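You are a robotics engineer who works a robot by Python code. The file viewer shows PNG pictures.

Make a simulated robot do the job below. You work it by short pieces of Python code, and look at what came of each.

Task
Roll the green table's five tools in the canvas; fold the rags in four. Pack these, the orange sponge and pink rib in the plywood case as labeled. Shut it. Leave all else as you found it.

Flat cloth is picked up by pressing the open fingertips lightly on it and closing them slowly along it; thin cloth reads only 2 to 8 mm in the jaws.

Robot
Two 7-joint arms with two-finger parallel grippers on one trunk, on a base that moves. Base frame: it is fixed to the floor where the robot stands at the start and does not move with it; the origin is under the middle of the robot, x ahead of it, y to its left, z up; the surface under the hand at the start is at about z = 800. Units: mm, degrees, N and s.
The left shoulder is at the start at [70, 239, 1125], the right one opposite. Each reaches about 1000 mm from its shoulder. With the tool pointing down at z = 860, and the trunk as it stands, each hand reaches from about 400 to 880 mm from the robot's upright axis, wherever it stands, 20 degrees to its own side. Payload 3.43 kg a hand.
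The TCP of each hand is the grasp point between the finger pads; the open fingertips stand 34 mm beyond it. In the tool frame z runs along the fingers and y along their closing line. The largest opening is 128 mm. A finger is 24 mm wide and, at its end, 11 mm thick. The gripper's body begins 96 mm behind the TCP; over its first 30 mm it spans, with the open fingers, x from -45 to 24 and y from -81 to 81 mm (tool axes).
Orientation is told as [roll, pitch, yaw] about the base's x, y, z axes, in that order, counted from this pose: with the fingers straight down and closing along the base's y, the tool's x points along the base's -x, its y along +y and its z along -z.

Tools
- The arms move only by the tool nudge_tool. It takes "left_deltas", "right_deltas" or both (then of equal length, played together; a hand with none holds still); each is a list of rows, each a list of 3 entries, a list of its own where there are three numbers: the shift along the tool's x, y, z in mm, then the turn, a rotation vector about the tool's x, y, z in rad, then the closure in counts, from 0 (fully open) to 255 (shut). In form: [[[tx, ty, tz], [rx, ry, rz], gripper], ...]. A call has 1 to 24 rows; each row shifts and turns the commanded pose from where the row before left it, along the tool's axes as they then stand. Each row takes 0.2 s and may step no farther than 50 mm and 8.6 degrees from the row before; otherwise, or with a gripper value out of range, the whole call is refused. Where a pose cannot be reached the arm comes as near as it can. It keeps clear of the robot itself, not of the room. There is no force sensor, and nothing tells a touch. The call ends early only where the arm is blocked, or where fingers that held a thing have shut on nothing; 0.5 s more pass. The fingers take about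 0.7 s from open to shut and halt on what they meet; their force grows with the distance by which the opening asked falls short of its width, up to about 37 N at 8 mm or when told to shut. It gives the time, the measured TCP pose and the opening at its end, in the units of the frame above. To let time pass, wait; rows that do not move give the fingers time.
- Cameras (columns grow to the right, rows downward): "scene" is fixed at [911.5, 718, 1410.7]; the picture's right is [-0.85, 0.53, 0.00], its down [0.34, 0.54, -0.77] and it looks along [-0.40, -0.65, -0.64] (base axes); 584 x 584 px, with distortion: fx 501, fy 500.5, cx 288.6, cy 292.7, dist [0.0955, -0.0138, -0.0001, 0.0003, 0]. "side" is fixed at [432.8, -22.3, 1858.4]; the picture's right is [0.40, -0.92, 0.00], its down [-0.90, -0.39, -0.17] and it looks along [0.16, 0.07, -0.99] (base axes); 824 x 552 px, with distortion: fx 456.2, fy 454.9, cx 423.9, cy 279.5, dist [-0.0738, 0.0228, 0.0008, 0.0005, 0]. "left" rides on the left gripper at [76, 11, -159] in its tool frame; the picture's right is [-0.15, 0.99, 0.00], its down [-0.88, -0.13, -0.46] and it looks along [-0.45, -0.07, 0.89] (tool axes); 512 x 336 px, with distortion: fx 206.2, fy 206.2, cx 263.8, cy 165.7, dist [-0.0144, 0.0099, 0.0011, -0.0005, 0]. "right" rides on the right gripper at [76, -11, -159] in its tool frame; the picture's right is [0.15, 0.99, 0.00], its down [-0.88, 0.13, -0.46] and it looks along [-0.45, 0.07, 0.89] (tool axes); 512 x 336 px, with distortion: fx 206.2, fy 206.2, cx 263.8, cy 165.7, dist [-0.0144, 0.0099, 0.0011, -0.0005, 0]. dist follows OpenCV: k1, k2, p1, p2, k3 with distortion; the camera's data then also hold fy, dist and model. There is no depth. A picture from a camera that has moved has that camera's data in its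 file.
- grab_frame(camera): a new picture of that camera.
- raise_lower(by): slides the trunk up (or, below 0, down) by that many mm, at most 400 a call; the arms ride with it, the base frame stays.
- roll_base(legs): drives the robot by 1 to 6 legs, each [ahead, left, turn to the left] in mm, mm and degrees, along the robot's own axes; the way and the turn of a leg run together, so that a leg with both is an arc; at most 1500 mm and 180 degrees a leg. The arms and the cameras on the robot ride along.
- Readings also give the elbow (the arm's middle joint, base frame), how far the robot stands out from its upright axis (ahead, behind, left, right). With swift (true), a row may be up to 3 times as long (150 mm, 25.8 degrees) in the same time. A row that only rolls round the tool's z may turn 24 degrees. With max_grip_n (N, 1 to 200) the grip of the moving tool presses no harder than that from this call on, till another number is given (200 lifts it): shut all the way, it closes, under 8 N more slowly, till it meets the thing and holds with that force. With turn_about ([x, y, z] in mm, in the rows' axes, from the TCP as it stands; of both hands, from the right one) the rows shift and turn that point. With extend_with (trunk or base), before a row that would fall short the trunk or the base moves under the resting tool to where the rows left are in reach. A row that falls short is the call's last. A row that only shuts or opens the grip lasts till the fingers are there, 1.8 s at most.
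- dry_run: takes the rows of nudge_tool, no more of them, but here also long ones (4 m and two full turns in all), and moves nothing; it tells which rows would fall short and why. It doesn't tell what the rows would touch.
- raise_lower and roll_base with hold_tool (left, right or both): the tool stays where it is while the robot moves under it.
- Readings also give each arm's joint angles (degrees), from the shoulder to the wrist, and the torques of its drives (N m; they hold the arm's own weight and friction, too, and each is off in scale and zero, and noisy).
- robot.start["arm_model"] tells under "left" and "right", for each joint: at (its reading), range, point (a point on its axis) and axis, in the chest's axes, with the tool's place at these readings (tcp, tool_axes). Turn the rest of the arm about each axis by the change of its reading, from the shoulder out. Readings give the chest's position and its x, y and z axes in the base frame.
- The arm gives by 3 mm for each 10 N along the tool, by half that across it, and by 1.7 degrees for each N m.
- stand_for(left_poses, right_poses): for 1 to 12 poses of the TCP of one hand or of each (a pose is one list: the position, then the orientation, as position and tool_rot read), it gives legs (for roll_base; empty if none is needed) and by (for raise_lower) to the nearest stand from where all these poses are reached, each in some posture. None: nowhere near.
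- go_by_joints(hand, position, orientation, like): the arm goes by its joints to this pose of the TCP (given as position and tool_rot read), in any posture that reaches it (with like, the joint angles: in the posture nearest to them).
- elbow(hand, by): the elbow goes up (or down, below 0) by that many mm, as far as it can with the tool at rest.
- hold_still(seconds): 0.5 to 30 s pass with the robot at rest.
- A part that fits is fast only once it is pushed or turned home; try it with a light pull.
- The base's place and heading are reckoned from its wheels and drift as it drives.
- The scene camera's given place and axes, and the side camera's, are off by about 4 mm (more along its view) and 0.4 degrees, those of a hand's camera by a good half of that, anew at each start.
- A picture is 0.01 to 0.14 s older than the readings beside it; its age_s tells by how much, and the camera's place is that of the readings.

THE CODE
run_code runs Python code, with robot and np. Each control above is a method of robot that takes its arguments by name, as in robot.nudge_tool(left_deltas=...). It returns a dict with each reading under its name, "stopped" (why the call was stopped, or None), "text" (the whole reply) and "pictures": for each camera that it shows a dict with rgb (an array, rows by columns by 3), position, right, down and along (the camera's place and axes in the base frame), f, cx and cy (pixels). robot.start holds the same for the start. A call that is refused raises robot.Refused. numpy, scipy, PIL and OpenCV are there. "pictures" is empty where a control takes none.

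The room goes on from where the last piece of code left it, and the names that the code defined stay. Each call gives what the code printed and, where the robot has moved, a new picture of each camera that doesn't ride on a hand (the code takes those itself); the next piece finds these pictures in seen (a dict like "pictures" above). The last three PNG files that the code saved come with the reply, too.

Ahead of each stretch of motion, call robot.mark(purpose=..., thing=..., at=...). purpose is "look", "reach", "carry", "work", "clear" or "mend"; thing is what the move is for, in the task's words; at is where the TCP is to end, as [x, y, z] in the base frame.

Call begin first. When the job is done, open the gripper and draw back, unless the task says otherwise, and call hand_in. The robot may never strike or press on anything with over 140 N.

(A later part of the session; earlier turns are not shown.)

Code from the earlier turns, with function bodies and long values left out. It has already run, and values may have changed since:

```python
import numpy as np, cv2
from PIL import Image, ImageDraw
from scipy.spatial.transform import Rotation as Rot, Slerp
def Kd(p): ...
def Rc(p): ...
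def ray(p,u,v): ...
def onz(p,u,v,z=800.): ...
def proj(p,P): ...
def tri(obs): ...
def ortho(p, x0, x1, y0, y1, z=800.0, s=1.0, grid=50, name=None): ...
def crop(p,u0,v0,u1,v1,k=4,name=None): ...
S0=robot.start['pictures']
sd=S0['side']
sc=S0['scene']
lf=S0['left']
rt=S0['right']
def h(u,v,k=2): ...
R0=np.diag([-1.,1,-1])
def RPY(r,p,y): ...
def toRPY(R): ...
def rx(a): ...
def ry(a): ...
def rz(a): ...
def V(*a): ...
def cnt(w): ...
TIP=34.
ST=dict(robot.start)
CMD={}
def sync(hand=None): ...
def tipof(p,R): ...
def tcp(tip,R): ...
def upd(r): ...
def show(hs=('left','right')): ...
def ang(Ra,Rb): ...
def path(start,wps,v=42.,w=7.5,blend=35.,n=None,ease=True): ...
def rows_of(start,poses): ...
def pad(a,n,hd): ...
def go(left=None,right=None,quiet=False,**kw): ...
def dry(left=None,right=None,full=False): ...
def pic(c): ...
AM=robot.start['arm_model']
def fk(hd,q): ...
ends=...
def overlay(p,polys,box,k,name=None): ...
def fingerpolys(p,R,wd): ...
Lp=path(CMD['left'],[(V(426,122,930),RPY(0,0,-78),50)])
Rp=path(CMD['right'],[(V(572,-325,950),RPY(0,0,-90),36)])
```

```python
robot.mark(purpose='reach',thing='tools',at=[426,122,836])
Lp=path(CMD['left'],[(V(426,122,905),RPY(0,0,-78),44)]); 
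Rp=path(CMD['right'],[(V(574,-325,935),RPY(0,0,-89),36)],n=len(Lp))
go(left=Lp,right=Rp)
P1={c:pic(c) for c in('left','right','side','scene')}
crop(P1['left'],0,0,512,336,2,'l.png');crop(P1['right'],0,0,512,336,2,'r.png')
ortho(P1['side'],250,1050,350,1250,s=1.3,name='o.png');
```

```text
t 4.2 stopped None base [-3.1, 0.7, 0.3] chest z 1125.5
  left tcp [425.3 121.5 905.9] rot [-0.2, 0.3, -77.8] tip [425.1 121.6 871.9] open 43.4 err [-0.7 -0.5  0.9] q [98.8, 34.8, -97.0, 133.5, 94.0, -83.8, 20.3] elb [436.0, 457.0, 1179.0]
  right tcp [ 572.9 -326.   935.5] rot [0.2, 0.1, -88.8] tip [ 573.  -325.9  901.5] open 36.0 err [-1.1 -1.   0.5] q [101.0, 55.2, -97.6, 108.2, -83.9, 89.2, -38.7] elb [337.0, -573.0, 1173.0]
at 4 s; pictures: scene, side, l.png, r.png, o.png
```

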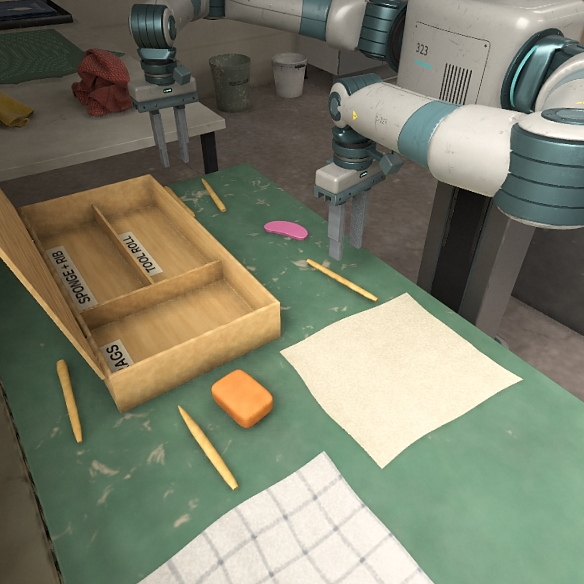

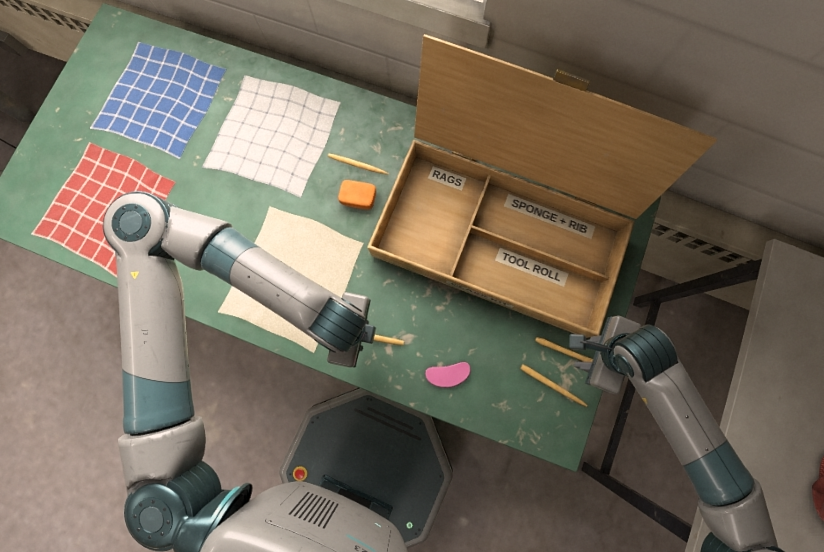

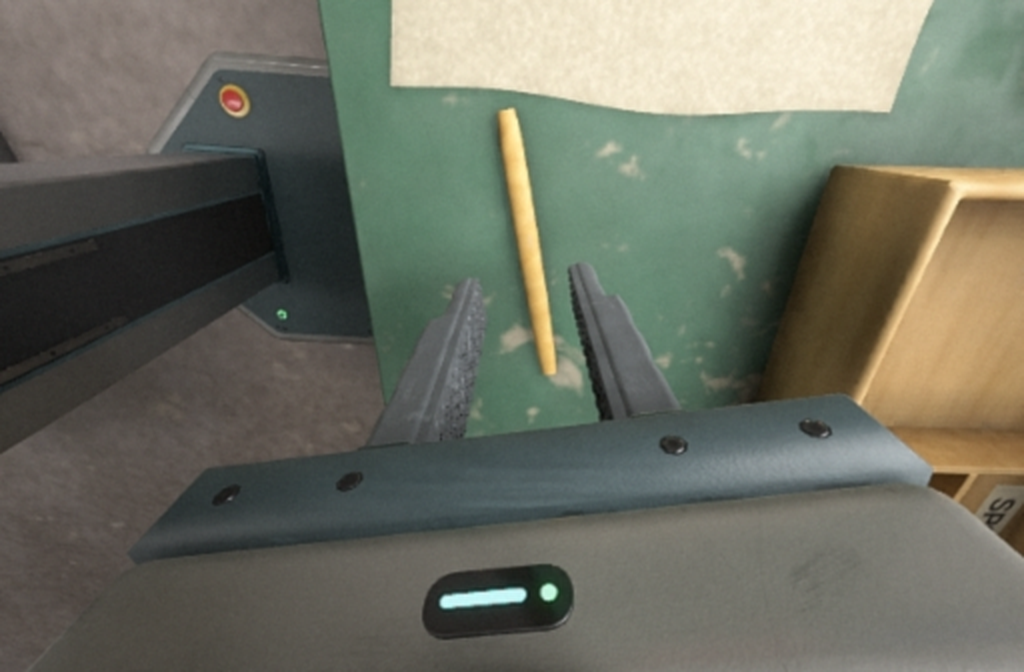

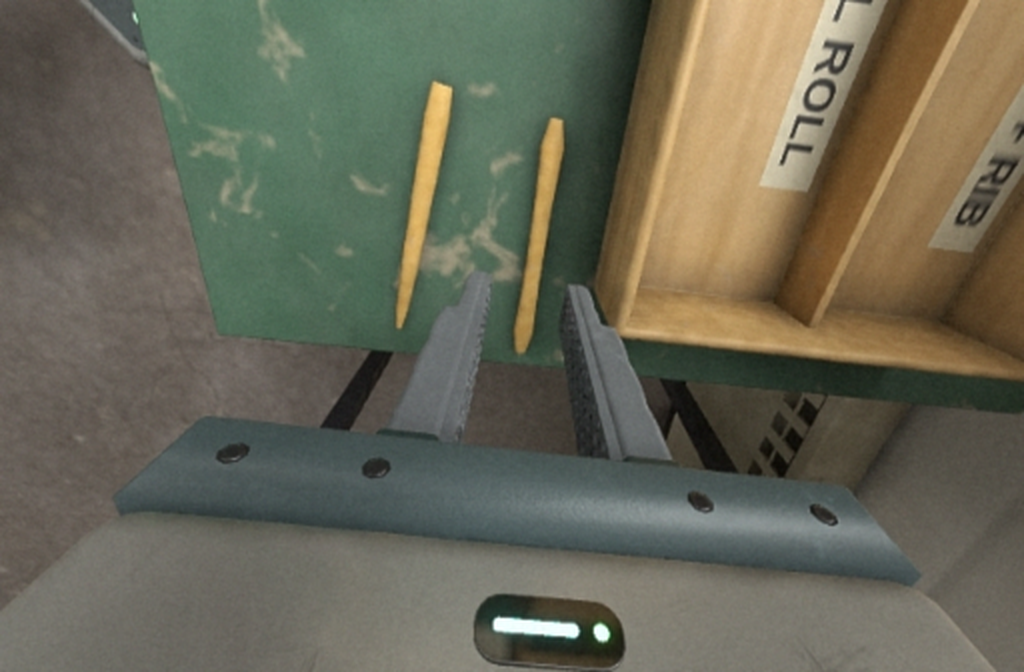

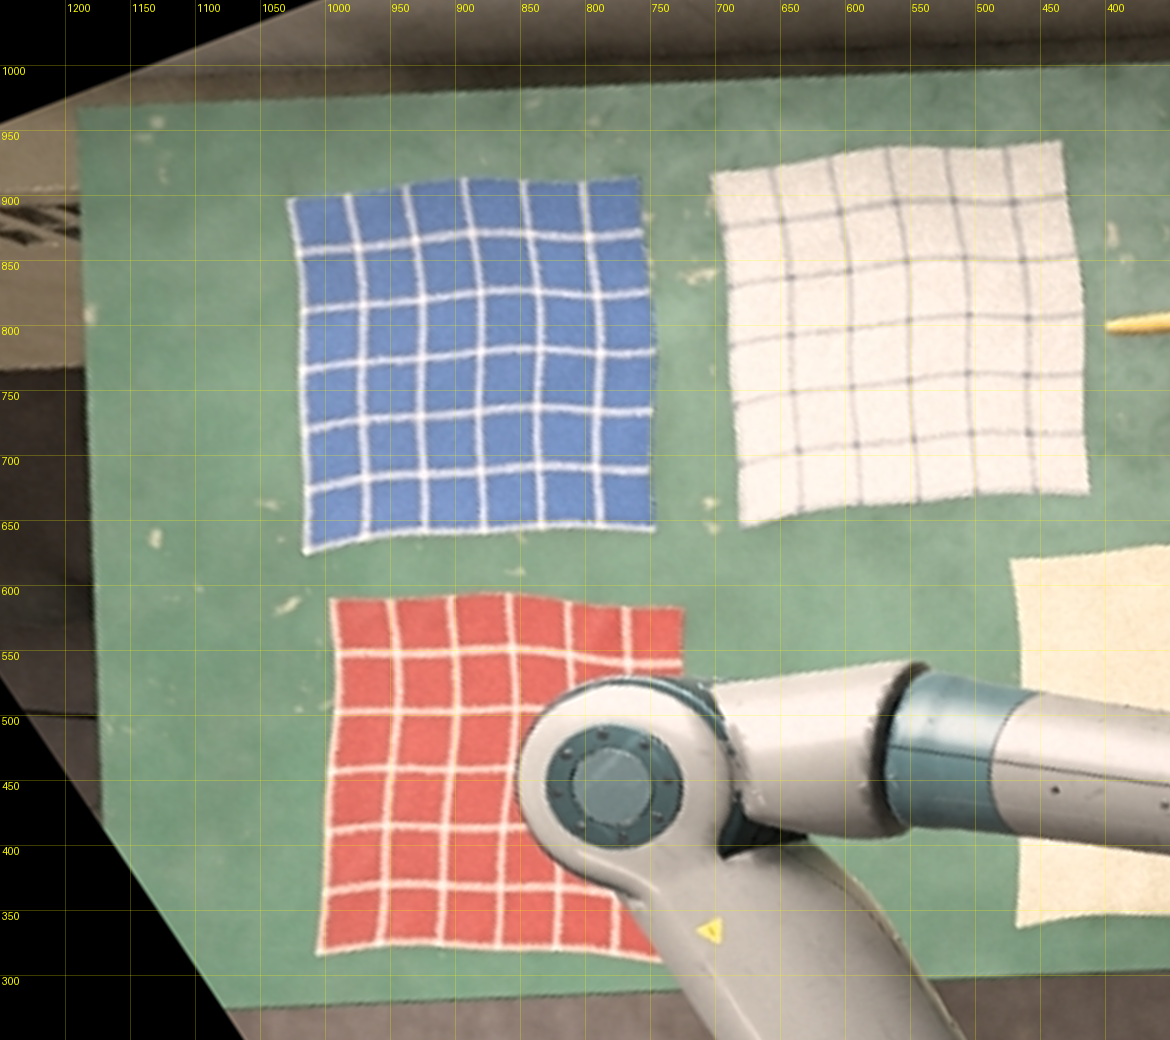

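```python
from scipy.optimize import least_squares
CAL={c:np.zeros(6) for c in('scene','side','left','right')}   # shift (camera axes), turn (deg, camera axes)
def cal(p,c,x=None):
    x=CAL[c] if x is None else x
    q=dict(p); M=Rc(p).T
    q['position']=np.array(p['position'])+M@x[:3]; M2=M@Rot.from_rotvec(np.radians(x[3:])).as_matrix()
    q['right'],q['down'],q['along']=M2.T; return q
VIEWS=[('side',P1['side']),('scene',P1['scene']),('left',S0['left']),('right',S0['right']),('left',P1['left']),('right',P1['right']),('side',S0['side'])]
X0,X1,Y0,Y1=300,1000,-440,1100
def og(p,z=800.):
    a=np.array(ortho(p,X0,X1,Y0,Y1,z=z,s=1.0,grid=0)).astype(np.float32)
    g=np.log(a[...,0]+12); return cv2.GaussianBlur(g,(0,0),1.3)-cv2.GaussianBlur(g,(0,0),9),a
def match(VIEWS,thr=.86):
    G=[og(cal(p,c)) for c,p in VIEWS]
    ref,refa=G[0]
    msk=np.zeros(ref.shape,np.uint8)+255
    def blk(x0,x1,y0,y1): msk[max(0,X1-x1):X1-x0,max(0,Y1-y1):max(0,Y1-y0)]=0
    blk(575,1000,-440,235);blk(680,835,215,392);blk(385,470,15,225);blk(370,485,-150,-15);blk(462,530,-425,-210);blk(555,600,-425,-220);blk(300,335,-440,1100)
    pts=cv2.goodFeaturesToTrack(ref,300,0.004,18,mask=msk,blockSize=9)[:,0].astype(int)
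    out=[];r=15;m=12
    for u,v in pts:
        if min(u,v)<r+m or u>=ref.shape[1]-r-m or v>=ref.shape[0]-r-m: continue
        T=ref[v-r:v+r+1,u-r:u+r+1]
        ob=[(0,proj(cal(VIEWS[0][1],VIEWS[0][0]),[X1-v-.5,Y1-u-.5,800])[0])]
        for j in range(1,len(VIEWS)):
            if VIEWS[j][0]=='side': continue
            Wd=G[j][0][v-r-m:v+r+m+1,u-r-m:u+r+m+1]
            c=cv2.matchTemplate(Wd,T,cv2.TM_CCOEFF_NORMED); _,mx,_,(a,b)=cv2.minMaxLoc(c)
            if mx>thr and 0<a<2*m and 0<b<2*m:
                da=.5*(c[b,a-1]-c[b,a+1])/(c[b,a-1]-2*mx+c[b,a+1]); db=.5*(c[b-1,a]-c[b+1,a])/(c[b-1,a]-2*mx+c[b+1,a])
                ob.append((j,proj(cal(VIEWS[j][1],VIEWS[j][0]),[X1-(v+b+db-m)-.5,Y1-(u+a+da-m)-.5,800])[0]))
        if len(ob)>1: out.append((V(X1-v,Y1-u),ob))
    return out
M=match(VIEWS); print(len(M),np.bincount([j for _,ob in M for j,_ in ob]))
free=[ [(6,h(737,494)),(1,h(559,603)),(2,h(332,283)),(4,h(951,181))],
       [(6,h(1199,671)),(1,h(302,349)),(3,h(328,117)),(5,h(617,335))],
       [(6,h(945,454)),(1,h(305,567)),(3,h(735,328))],
       [(6,h(829,281)),(1,h(213,757))]]
def normray(p,uv):
    K,d=Kd(p); x=cv2.undistortPointsIter(np.array([[uv]],float),K,d,None,None,(3,50,1e-9))[0,0]; return V(x[0],x[1],1)
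def BA(VIEWS,M,free,known=[],zprior=(800,5)):
    names=list(CAL)
    MM=[[(j,normray(VIEWS[j][1],uv)) for j,uv in ob] for _,ob in M]
    def res(x):
        cs=[cal(p,c,x[6*names.index(c):6*names.index(c)+6]) for c,p in VIEWS]; RR=[Rc(c).T for c in cs]; zt=x[24]; r=[]
        for ob in MM:
            Ps=[];ws=[]
            for j,n in ob:
                d=RR[j]@n; o=cs[j]['position']; t=(zt-o[2])/d[2]; Ps.append((o+d*t)[:2]); ws.append(1/(0.4*t/cs[j]['f']+.3))
            Ps=np.array(Ps);ws=np.array(ws); m=(Ps*ws[:,None]**2).sum(0)/(ws**2).sum(); r+=list(((Ps-m)*ws[:,None]).ravel())
        for ob in free:
            A=np.zeros((3,3));b=np.zeros(3)
            for j,uv in ob:
                d=ray(cs[j],*uv);Mx=np.eye(3)-np.outer(d,d);A+=Mx;b+=Mx@cs[j]['position']
            X=np.linalg.solve(A,b)
            for j,uv in ob: r+=list((proj(cs[j],X)[0]-uv)/1.2)
        for j,uv,X in known: r+=list((proj(cs[j],X)[0]-uv)/.8)
        for i,c in enumerate(names):
            s=1 if i<2 else .55
            r+=list(x[6*i:6*i+3]/(V(2.5,2.5,4)*s))+list(x[6*i+3:6*i+6]/(.3*s))
        r.append((zt-zprior[0])/zprior[1]); return np.array(r)
    s=least_squares(res,np.r_[np.concatenate([CAL[c] for c in names]),800.],loss='soft_l1',f_scale=1.5)
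    cov=np.linalg.inv(s.jac.T@s.jac)
    for i,c in enumerate(names): print(c,s.x[6*i:6*i+6].round(2))
    print('table z',s.x[24].round(2),'+-',np.sqrt(cov[24,24]).round(2),'rms',np.sqrt(np.mean(s.fun**2)).round(2))
    return {c:s.x[6*i:6*i+6] for i,c in enumerate(names)},s.x[24]
C_,ZT=BA(VIEWS,M,free)
CAL.update(C_)
lp=cal(P1['left'],'left');rp=cal(P1['right'],'right')
print('T1',onz(lp,*h(507,108),ZT+6).round(1),onz(lp,*h(549,375),ZT+6).round(1))
print('T3',onz(rp,*h(556,118),ZT+6).round(1),onz(rp,*h(520,353),ZT+6).round(1))
print('T2',onz(rp,*h(442,83),ZT+6).round(1),onz(rp,*h(399,329),ZT+6).round(1))
for ob in free: print(tri([(cal(VIEWS[j][1],VIEWS[j][0]),*uv) for j,uv in ob]))
ortho(rp,430,680,-440,-200,z=ZT+6,s=4,grid=20,name='r.png');ortho(lp,330,500,0,240,z=ZT+6,s=4,grid=20,name='l.png');
```

```text
89 [89 52 55 10  8 14]
scene [-1.81  1.24 -0.82 -0.06 -0.26  0.1 ]
side [-0.62  1.4   0.09  0.1   0.17 -0.23]
left [ 1.62  0.89 -0.43  0.03  0.    0.02]
right [ 0.68 -1.32 -0.8   0.19 -0.    0.16]
table z 800.15 +- 1.33 rms 0.39
T1 [410.  205.1 806.1] [448.8  31.3 806.1]
T3 [ 578.8 -242.1  806.1] [ 582.7 -412.3  806.1]
T2 [ 507.4 -234.9  806.1] [ 486.2 -406.1  806.1]
(array([607.8, 187.7, 877.7]), [1.6, 1.6, 1.4, 0.9])
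(array([ 630. , -349.8,  878.7]), [2.4, 3.3, 0.6, 1.7])
(array([754.3,  -4.8, 848.8]), [1.6, 1.2, 1.5])
(array([886.4, 197.3, 875. ]), [1.5, 1.5])
at 4 s; pictures: r.png, l.png
```

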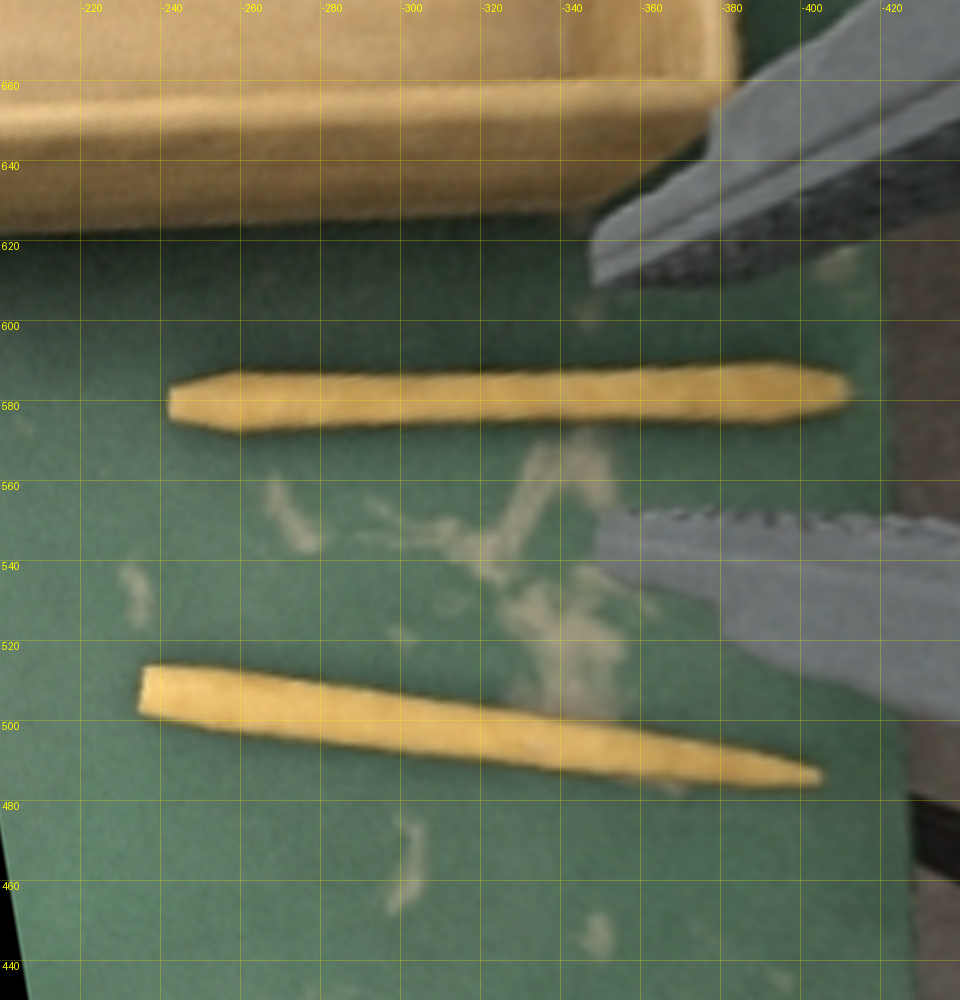

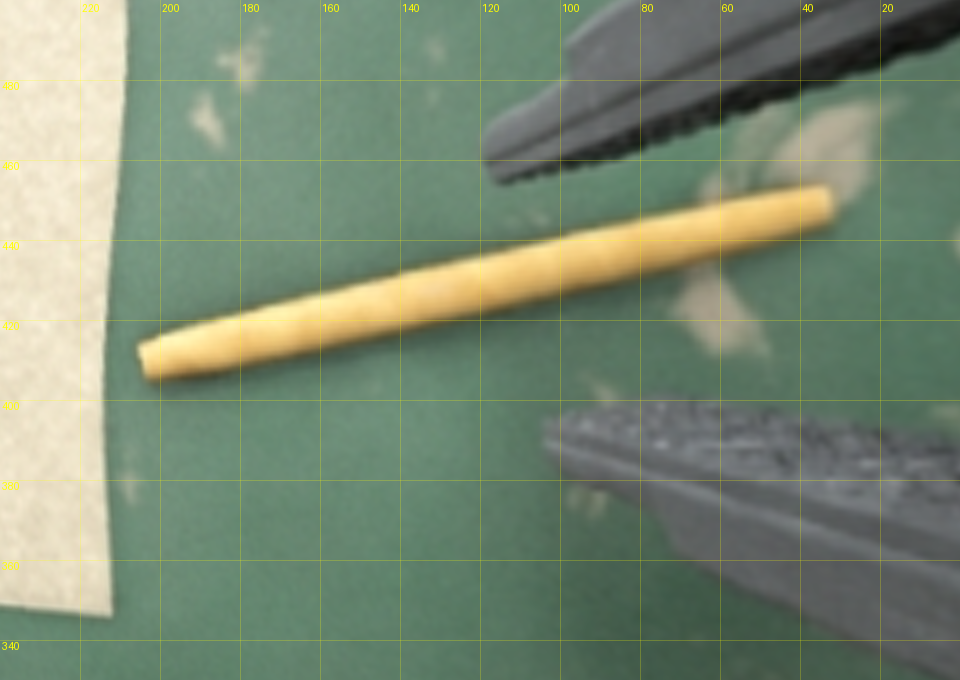

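```python
def cpic(c): return cal(pic(c),c)
def grip(hd,w,n=1): return [(CMD[hd][0],CMD[hd][1],w)]*n
def seq(hd,*segs):
    """segs: ('p',[wps],kw) or ('g',width,n); chained from the commanded pose"""
    cur=tuple(CMD[hd]); out=[]
    for s in segs:
        if s[0]=='p': o=path(cur,s[1],**(s[2] if len(s)>2 else {}))
        else:
            n=s[2] if len(s)>2 else 1
            o=[(cur[0],cur[1],cur[2]+(s[1]-cur[2])*(i+1)/n) for i in range(n)]
        out+=o; cur=o[-1]
    return out
def W(tip,R,w): return (tcp(tip,R),R,w)
RL=RPY(0,0,-77.4); RR=RPY(0,0,-88.7)
Lp=seq('left',('p',[W([429.5,119,800.8],RL,40)],dict(n=6)),('g',0))
Rp=seq('right',('p',[W([581,-326.5,800.8],RR,34)],dict(n=6)),('g',0))
go(left=Lp,right=Rp,max_grip_n=20)
a=cpic('left');b=cpic('right')
im=Image.new('RGB',(1200,600)); im.paste(crop(a,190,40,340,190,4),(0,0)); im.paste(crop(b,190,40,340,190,4),(600,0)); im.save('l.png')
```

```text
t 7.2 stopped None base [-3.1, 0.7, 0.3] chest z 1122.5
  left tcp [429.1 118.3 836.4] rot [-0.1, 0.2, -77.3] tip [429.  118.4 802.4] open 12.2 err [-0.4 -0.7  1.6] q [92.5, 33.7, -102.1, 132.2, 84.2, -80.9, 21.4] elb [444.0, 451.0, 1132.0]
  right tcp [ 580.4 -327.2  835.7] rot [0.3, 0.0, -88.9] tip [ 580.6 -327.2  801.7] open 13.3 err [-0.6 -0.7  0.9] q [93.9, 54.2, -103.0, 106.6, -91.1, 79.6, -38.9] elb [346.0, -568.0, 1134.0]
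at 7 s; pictures: scene, side, l.png
```

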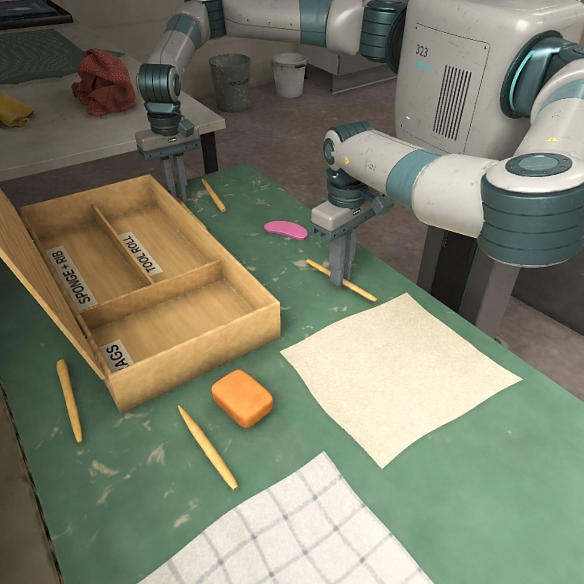

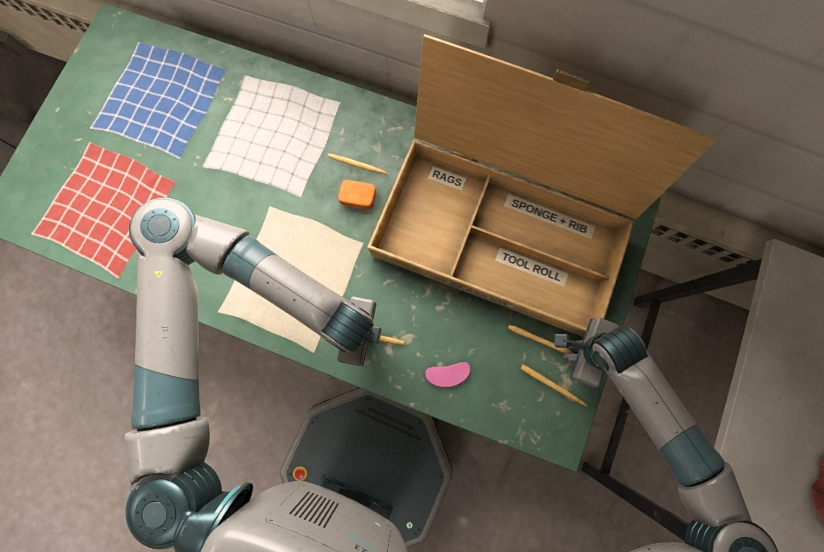

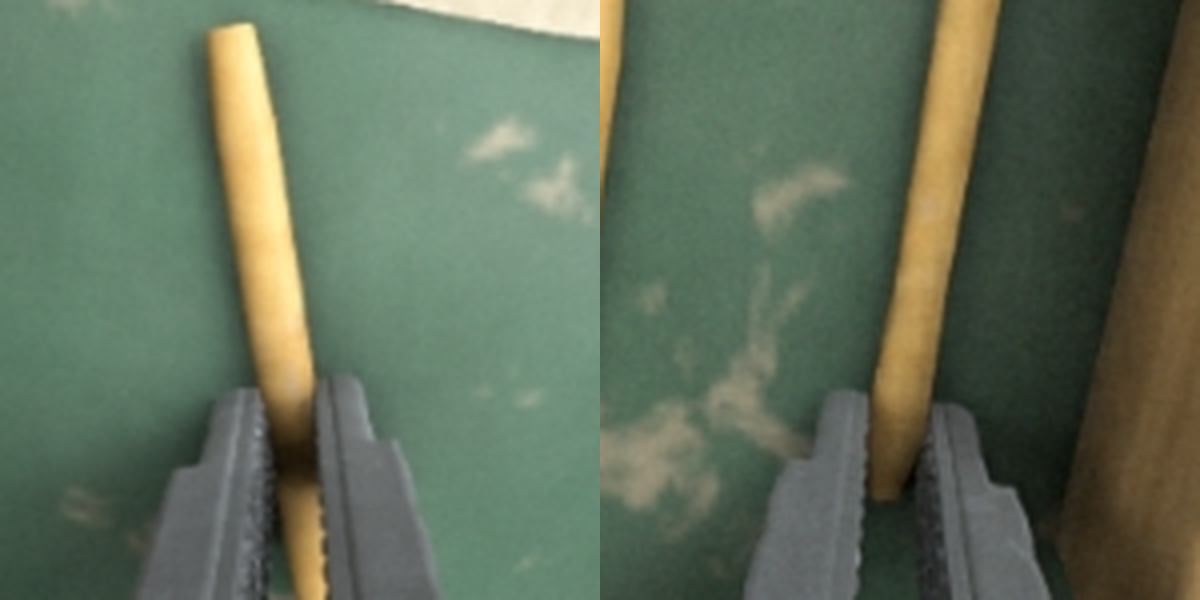

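```python
robot.mark(purpose='carry',thing='tools',at=[535,340,838.5])
RC=RPY(0,0,-88.5)
Lp=seq('left',('p',[W([435,135,850],RL,0),W([535,335,850],RC,0),W([535,340,804.3],RC,0)],dict(v=36)))
Rp=seq('right',('p',[W([572,-322,870],RR,0),W([480,-220,905],RR,0)],dict(n=len(Lp))))
go(left=Lp,right=Rp)
a=cpic('left');b=cpic('right')
im=Image.new('RGB',(1600,800)); im.paste(crop(a,160,0,360,200,4),(0,0)); im.paste(crop(b,160,0,360,200,4),(800,0)); im.save('l.png')
```

```text
t 10.6 stopped None base [-3.1, 0.7, 0.3] chest z 1123.8
  left tcp [534.1 339.5 839.5] rot [0.1, -0.1, -88.4] tip [534.2 339.4 805.5] open 12.2 err [-0.9 -0.5  1.2] q [94.0, 59.7, -102.8, 114.9, 87.7, -80.4, -33.2] elb [313.0, 593.0, 1134.0]
  right tcp [ 479.1 -220.8  939.4] rot [0.0, 0.0, -88.9] tip [ 479.1 -220.8  905.4] open 13.3 err [-0.9 -0.8  0.4] q [102.3, 49.1, -96.0, 126.9, -81.8, 87.8, -13.9] elb [369.0, -542.0, 1185.0]
at 11 s; pictures: scene, side, l.png
```

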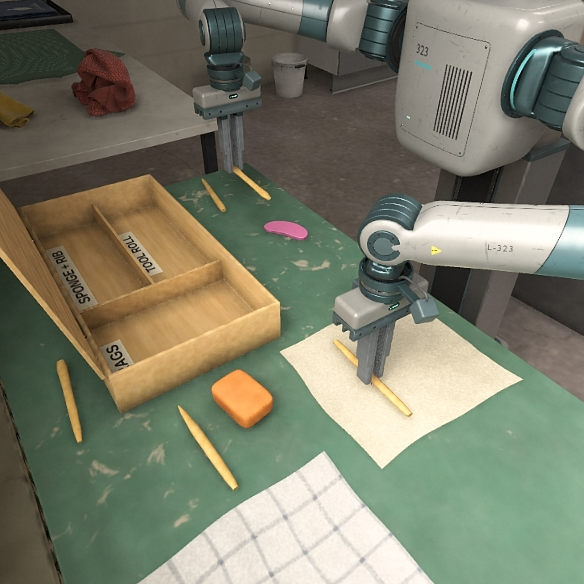

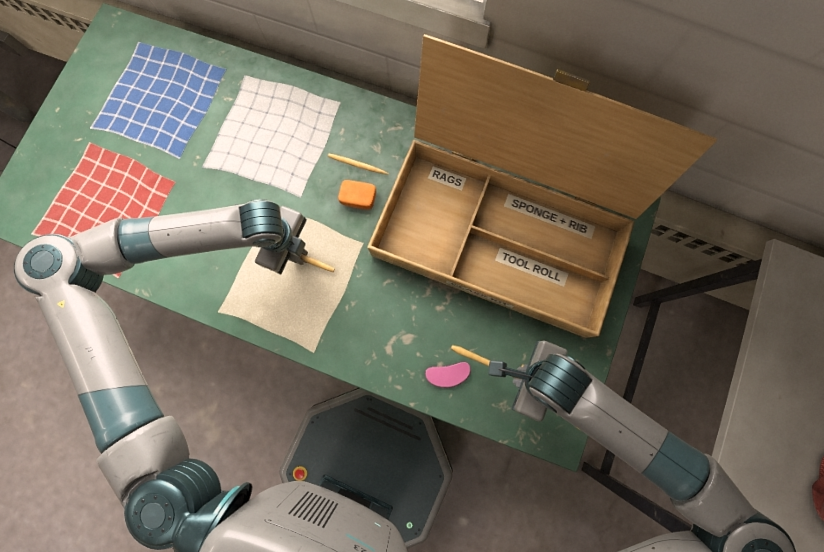

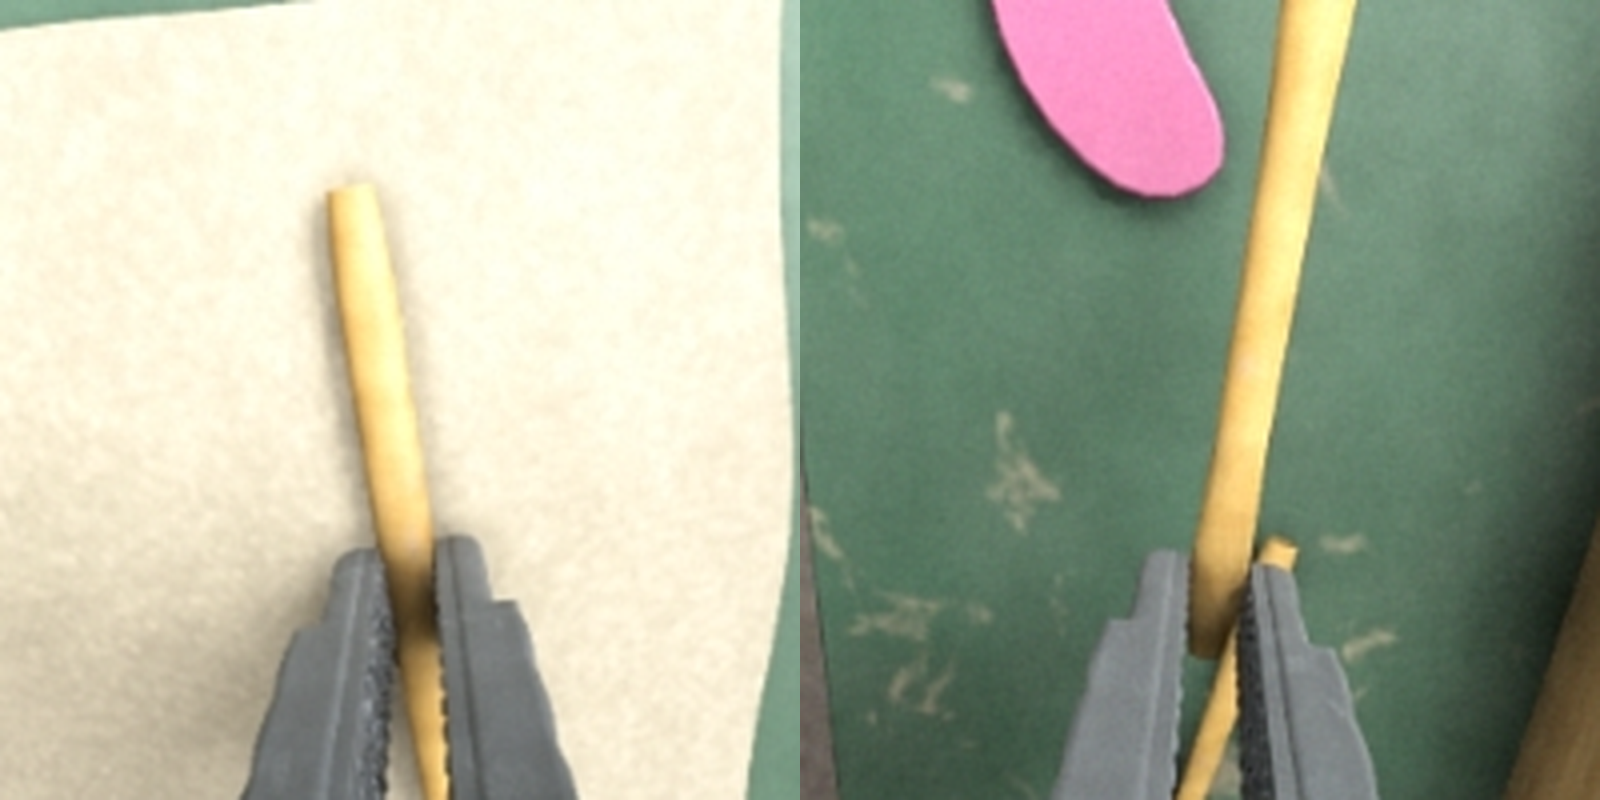

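```python
robot.mark(purpose='clear',thing='tools',at=[660,250,930])
go(left=seq('left',('g',24),('p',[W([535,340,860],RC,24),W([660,250,900],RC,40)],dict(v=40))))
sdc=cal(P1['side'],'side'); rp=cal(P1['right'],'right'); r0=cal(S0['right'],'right')
def plane(p,a,b):
    n=np.cross(ray(p,*a),ray(p,*b)); n/=np.linalg.norm(n); return n,n@p['position']
A=plane(sdc,h(1340,385),h(1535,470)); B=plane(rp,h(910,405),h(852,485))
for y in(-600,200): print('wall line',np.linalg.solve(np.array([A[0],B[0],[0,1,0]]),[A[1],B[1],y]).round(0))
scc=cal(P1['scene'],'scene')
print('T5',onz(scc,*h(159,884),806.5).round(0),onz(scc,*h(122,719),806.5).round(0))
print('T4',[tri([(sdc,*h(*a)),(scc,*h(*b))]) for a,b in ends['T4']])
R5=rz(-4.4)@rx(-40)@RPY(0,0,-90)
def pl(tip,R): return [float(a) for a in np.r_[tcp(tip,R),toRPY(R)]]
r=robot.stand_for(left_poses=[pl([938,180,809],R5),pl([802,318,802],RC),pl([520,340,820],RC),pl([520,385,830],R5)],right_poses=[pl([497,-318,802],RPY(0,0,-97)),pl([510,272,806],RC),pl([515,340,820],RC)])
print(r['text'])
crop(rp,340,150,512,336,5,'r.png');crop(sdc,620,150,824,330,5,'s.png');
```

```text
t 13.4 stopped None base [-3.1, 0.7, 0.3] chest z 1125.8
  left tcp [659.6 248.5 935.6] rot [-0.1, 0.0, -88.4] tip [659.5 248.5 901.6] open 39.2 err [-0.4 -1.5  1.6] q [99.4, 39.7, -97.4, 90.9, 97.1, -88.4, -37.8] elb [416.0, 488.0, 1179.0]
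wall line [1159. -600.  622.]
wall line [1164.  200.  620.]
T5 [946. 222. 806.] [933.  52. 806.]
T4 [(array([797.1, 394.7, 802. ]), [0.1, 0.1]), (array([809.9, 236.9, 805.8]), [0.0, 0.0])]
legs: [[300.0, 300.0, 0.0]]
by: 200.0
at 13 s; pictures: scene, side, r.png, s.png
```

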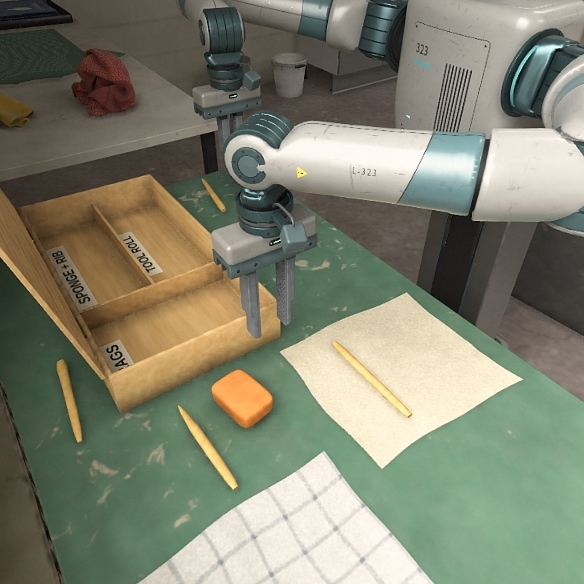

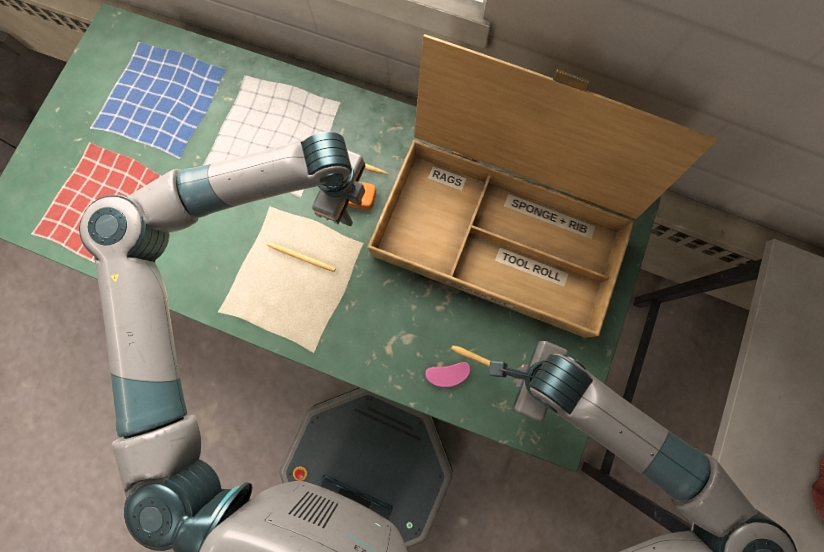

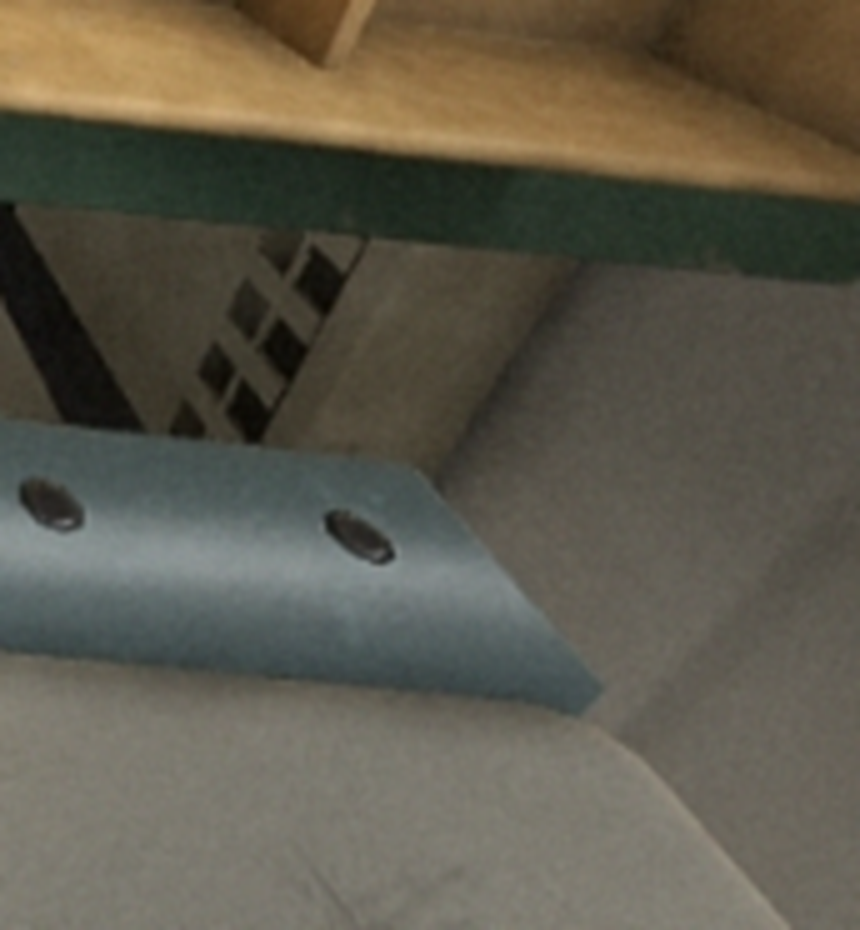

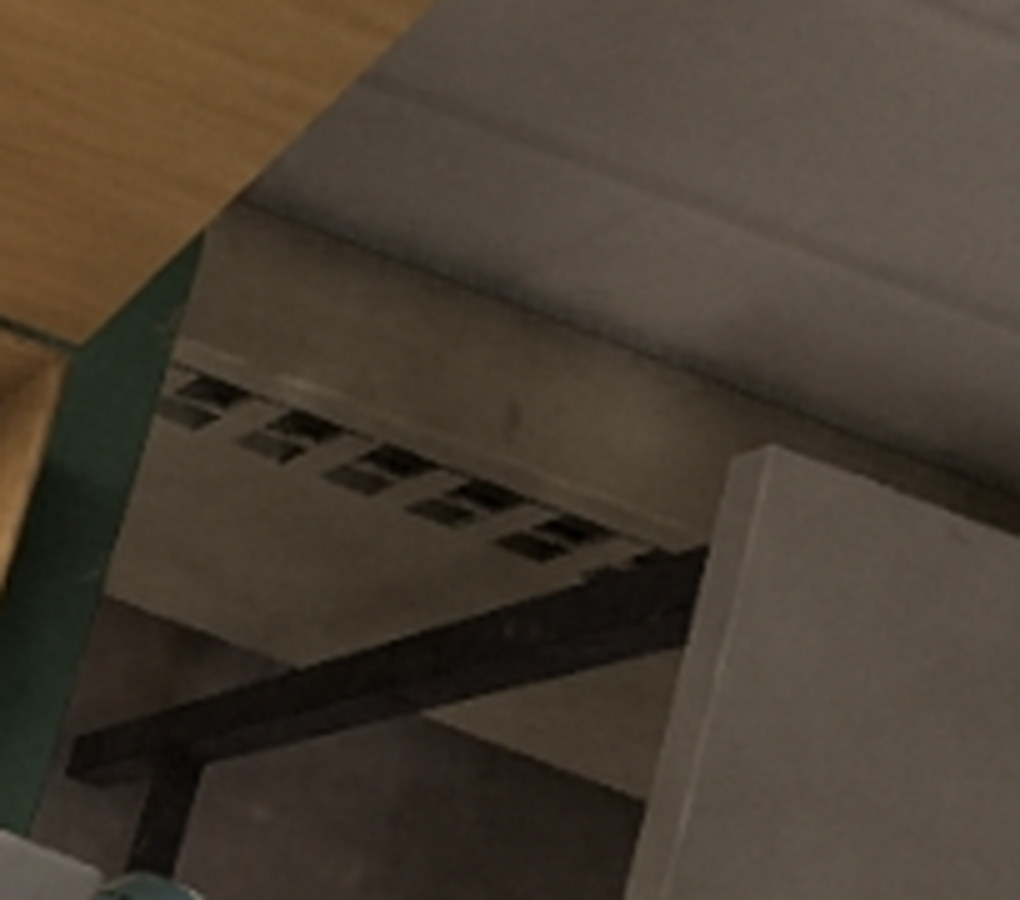

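```python
def chest(base=None,z=None):
    if base is None and z is None: return V(*ST['chest position']),np.array(ST['chest axes']).T
    b=ST['robot x, y, heading'] if base is None else base
    return V(b[0],b[1],0)+rz(b[2])@V(8,0,0)+V(0,0,z or ST['chest position'][2]), rz(b[2])@ry(.26)
def ik(hd,p,R,q0=None,base=None,z=None,it=150):
    c,A=chest(base,z); p=A.T@(np.array(p,float)-c); R=A.T@R
    rg=np.array(AM[hd]['range']); q=np.array(ST[hd+'_joint angles'] if q0 is None else q0,float); qs=q.copy()
    for k in range(it):
        t,Q,pts,axs=fk(hd,q); e=np.r_[(p-t)/300,Rot.from_matrix(R@Q.T).as_rotvec()]
        if np.linalg.norm(e)<2e-4: break
        J=np.vstack([np.cross(axs,t-pts).T/300,axs.T])
        m=np.minimum(q-rg[:,0],rg[:,1]-q); w=np.clip(m/25,.03,1)
        Jw=J*w; dq=w*(Jw.T@np.linalg.solve(Jw@Jw.T+1e-4*np.eye(6),e)); dq=np.degrees(dq); dq*=min(1,8/np.abs(dq).max())
        q=np.clip(q+dq,rg[:,0]+1,rg[:,1]-1)
    t,Q,pts,axs=fk(hd,q)
    return q,float(np.linalg.norm(p-t)+5*ang(R,Q)),pts@A.T+c
def chk(hd,poses,base=None,z=None,q0=None):
    q=q0
    for tip,R in poses:
        q,e,pts=ik(hd,tcp(tip,R),R,q,base,z); print(hd,np.round(tip),toRPY(R).round(0),'err',round(e,1),'q',q.round(0),'elb',pts[3].round(0),'wr',pts[5].round(0))
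    return q
R5=rz(-4.4)@rx(-38)@RPY(0,0,-90); R5p=rz(1.5)@rx(-38)@RPY(0,0,-90)
for base in([140,110,0],):
    chk('left',[([802,318,802],RC),([520,340,820],RC),([940,300,860],R5),([942,180,809],R5),([700,380,880],R5),([520,385,830],R5p)],base)
    chk('right',[([510,272,806],RC),([497,-318,802],RPY(0,0,-97)),([515,340,820],RC)],base)
lp=cal(P1['left'],'left')
print('column foot',[onz(lp,*h(270,190),z).round(0) for z in(150,200,250,300)])
print('chest front',onz(sdc,*h(720,1010),1250).round(0))
a=cpic('left'); crop(a,0,0,512,336,2,'l.png');
```

```text
left [802 318 802] [  0.   0. -88.] err 0.0 q [  91.   35. -100.   90.   91.  -80.  -34.] elb [ 582.  569. 1128.] wr [ 802.  318. 1072.]
left [520 340 820] [  0.   0. -88.] err 13.5 q [ 85.  54. -93. 143.  83. -88.   2.] elb [ 490.  677. 1103.] wr [ 528.  341. 1089.]
left [940 300 860] [  0. -38. -94.] err 0.0 q [ 83.  24. -77.  34. 116. -87. -86.] elb [ 616.  491. 1081.] wr [ 953.  466. 1073.]
left [942 180 809] [  0. -38. -94.] err 0.0 q [ 79.  15. -78.  35. 114. -78. -80.] elb [ 628.  429. 1051.] wr [ 955.  346. 1022.]
left [700 380 880] [  0. -38. -94.] err 0.0 q [ 76.  64. -76. 102. 117. -73. -62.] elb [ 424.  721. 1082.] wr [ 713.  546. 1093.]
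left [520 385 830] [ -0. -38. -88.] err 0.0 q [ 66.  86. -81. 133. 109. -54. -53.] elb [ 270.  774. 1107.] wr [ 516.  551. 1043.]
right [510 272 806] [  0.   0. -88.] err 0.0 q [ 91.  -8. -99. 109. -92.  81.  26.] elb [ 633.  -39. 1131.] wr [ 510.  272. 1076.]
right [ 497 -318  802] [  0.   0. -97.] err 0.0 q [ 103.   88. -115.  138.  -98.   82.  -32.] elb [ 263. -557. 1124.] wr [ 497. -318. 1072.]
right [515 340 820] [  0.   0. -88.] err 0.0 q [ 93. -16. -98.  97. -88.  81.  21.] elb [ 615.   21. 1140.] wr [ 515.  340. 1090.]
column foot [array([-121.,   37.,  150.]), array([-91.,  46., 200.]), array([-62.,  54., 250.]), array([-32.,  63., 300.])]
chest front [ 232.  -24. 1250.]
at 13 s; pictures: l.png
```

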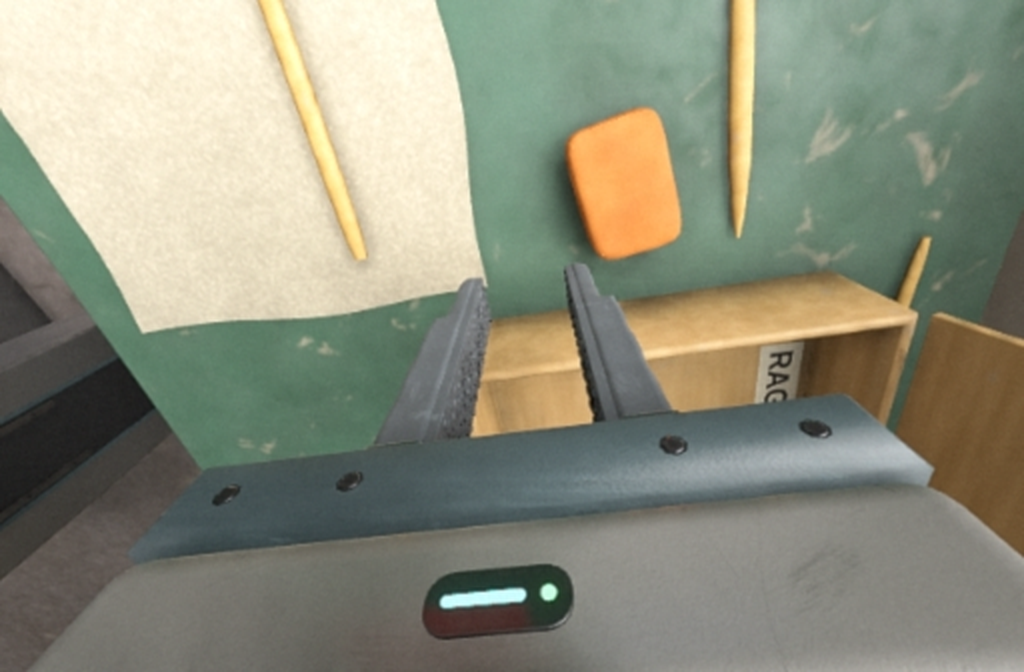

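```python
p1=onz(a,*h(739,238),805);p2=onz(a,*h(742.5,2),805); print(p1.round(1),p2.round(1),np.degrees(np.arctan2(p1[0]-p2[0],p2[1]-p1[1])))
print('T5 end',tri([(a,*h(927,237)),(scc,*h(159,884))]), 'T4 tip',tri([(a,*h(739,238)),(scc,*h(358,811)),(sdc,*h(776,347))]))
d=(p2-p1)/np.linalg.norm(p2-p1); g=p1+d*82; print(g)
R4=RPY(0,0,-85.3)
Lp=seq('left',('p',[W([g[0]-3,g[1],885],R4,38),W([g[0]+.7,g[1]+.8,801.0],R4,34)],dict(v=38)),('g',34,1),('g',8,4),('g',0))
dry(left=Lp)
robot.mark(purpose='reach',thing='tools',at=[float(g[0]),float(g[1]),835])
go(left=Lp)
a=cpic('left'); crop(a,160,0,360,200,4,'l.png');
```

```text
[811.4 234.2 805. ] [798.6 370.9 805. ] 5.357293719365242
T5 end (array([946.6, 218.4, 802.5]), [0.1, 0.1]) T4 tip (array([810. , 236.2, 806.5]), [1.5, 1.0, 0.6])
[803.73354053 315.79498063 805.        ]
every row is in reach
t 17.4 stopped None base [-3.1, 0.7, 0.3] chest z 1126.8
  left tcp [804.6 316.1 835.6] rot [-0.1, -0.2, -85.3] tip [804.6 316.  801.6] open 12.6 err [ 0.2 -0.5  0.6] q [87.9, 24.9, -96.0, 43.2, 93.9, -83.7, -67.1] elb [472.0, 391.0, 1109.0]
at 17 s; pictures: scene, side, l.png
```

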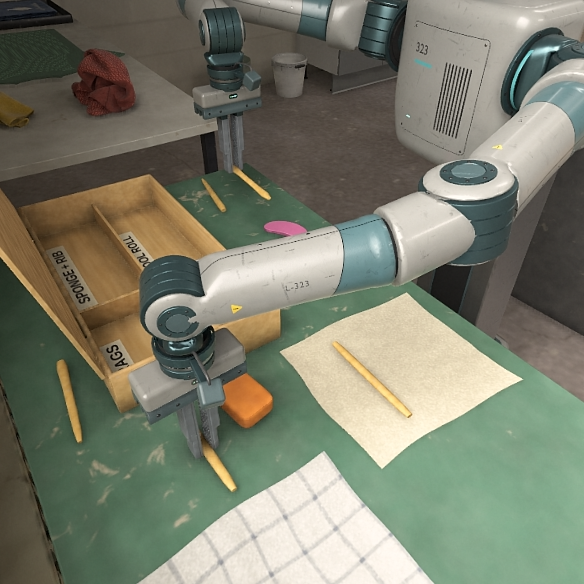

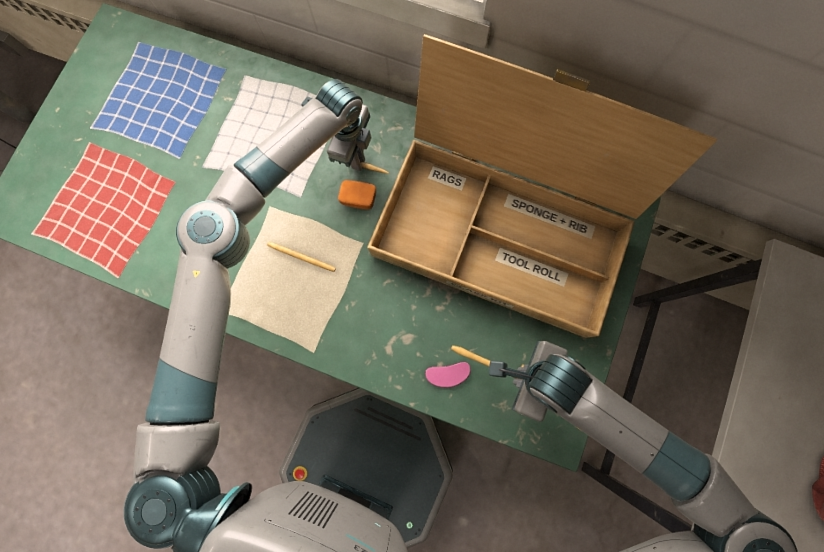

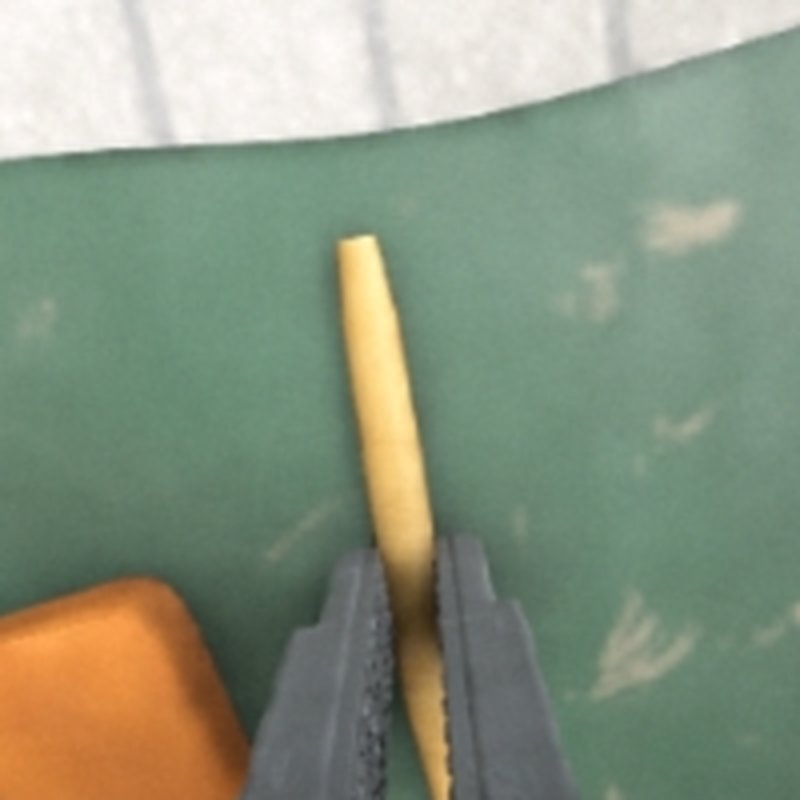

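```python
robot.mark(purpose='carry',thing='tools',at=[507,340,838])
Lp=seq('left',('p',[W([800,318,872],R4,0),W([520,339,868],RC,0),W([507,340,835],RC,0),W([507,340,803.8],RC,0)],dict(v=38)),('g',0,1))
go(left=Lp)
a=cpic('left'); crop(a,160,0,360,200,4,'l.png')
```

```text
t 20.4 stopped None base [-3.1, 0.7, 0.3] chest z 1124.4
  left tcp [506.  339.2 839.5] rot [0.1, -0.2, -88.3] tip [506.1 339.1 805.5] open 12.6 err [-1.  -0.8  1.7] q [93.1, 62.3, -102.0, 120.1, 86.5, -81.1, -30.4] elb [298.0, 604.0, 1130.0]
at 20 s; pictures: scene, side, l.png
```

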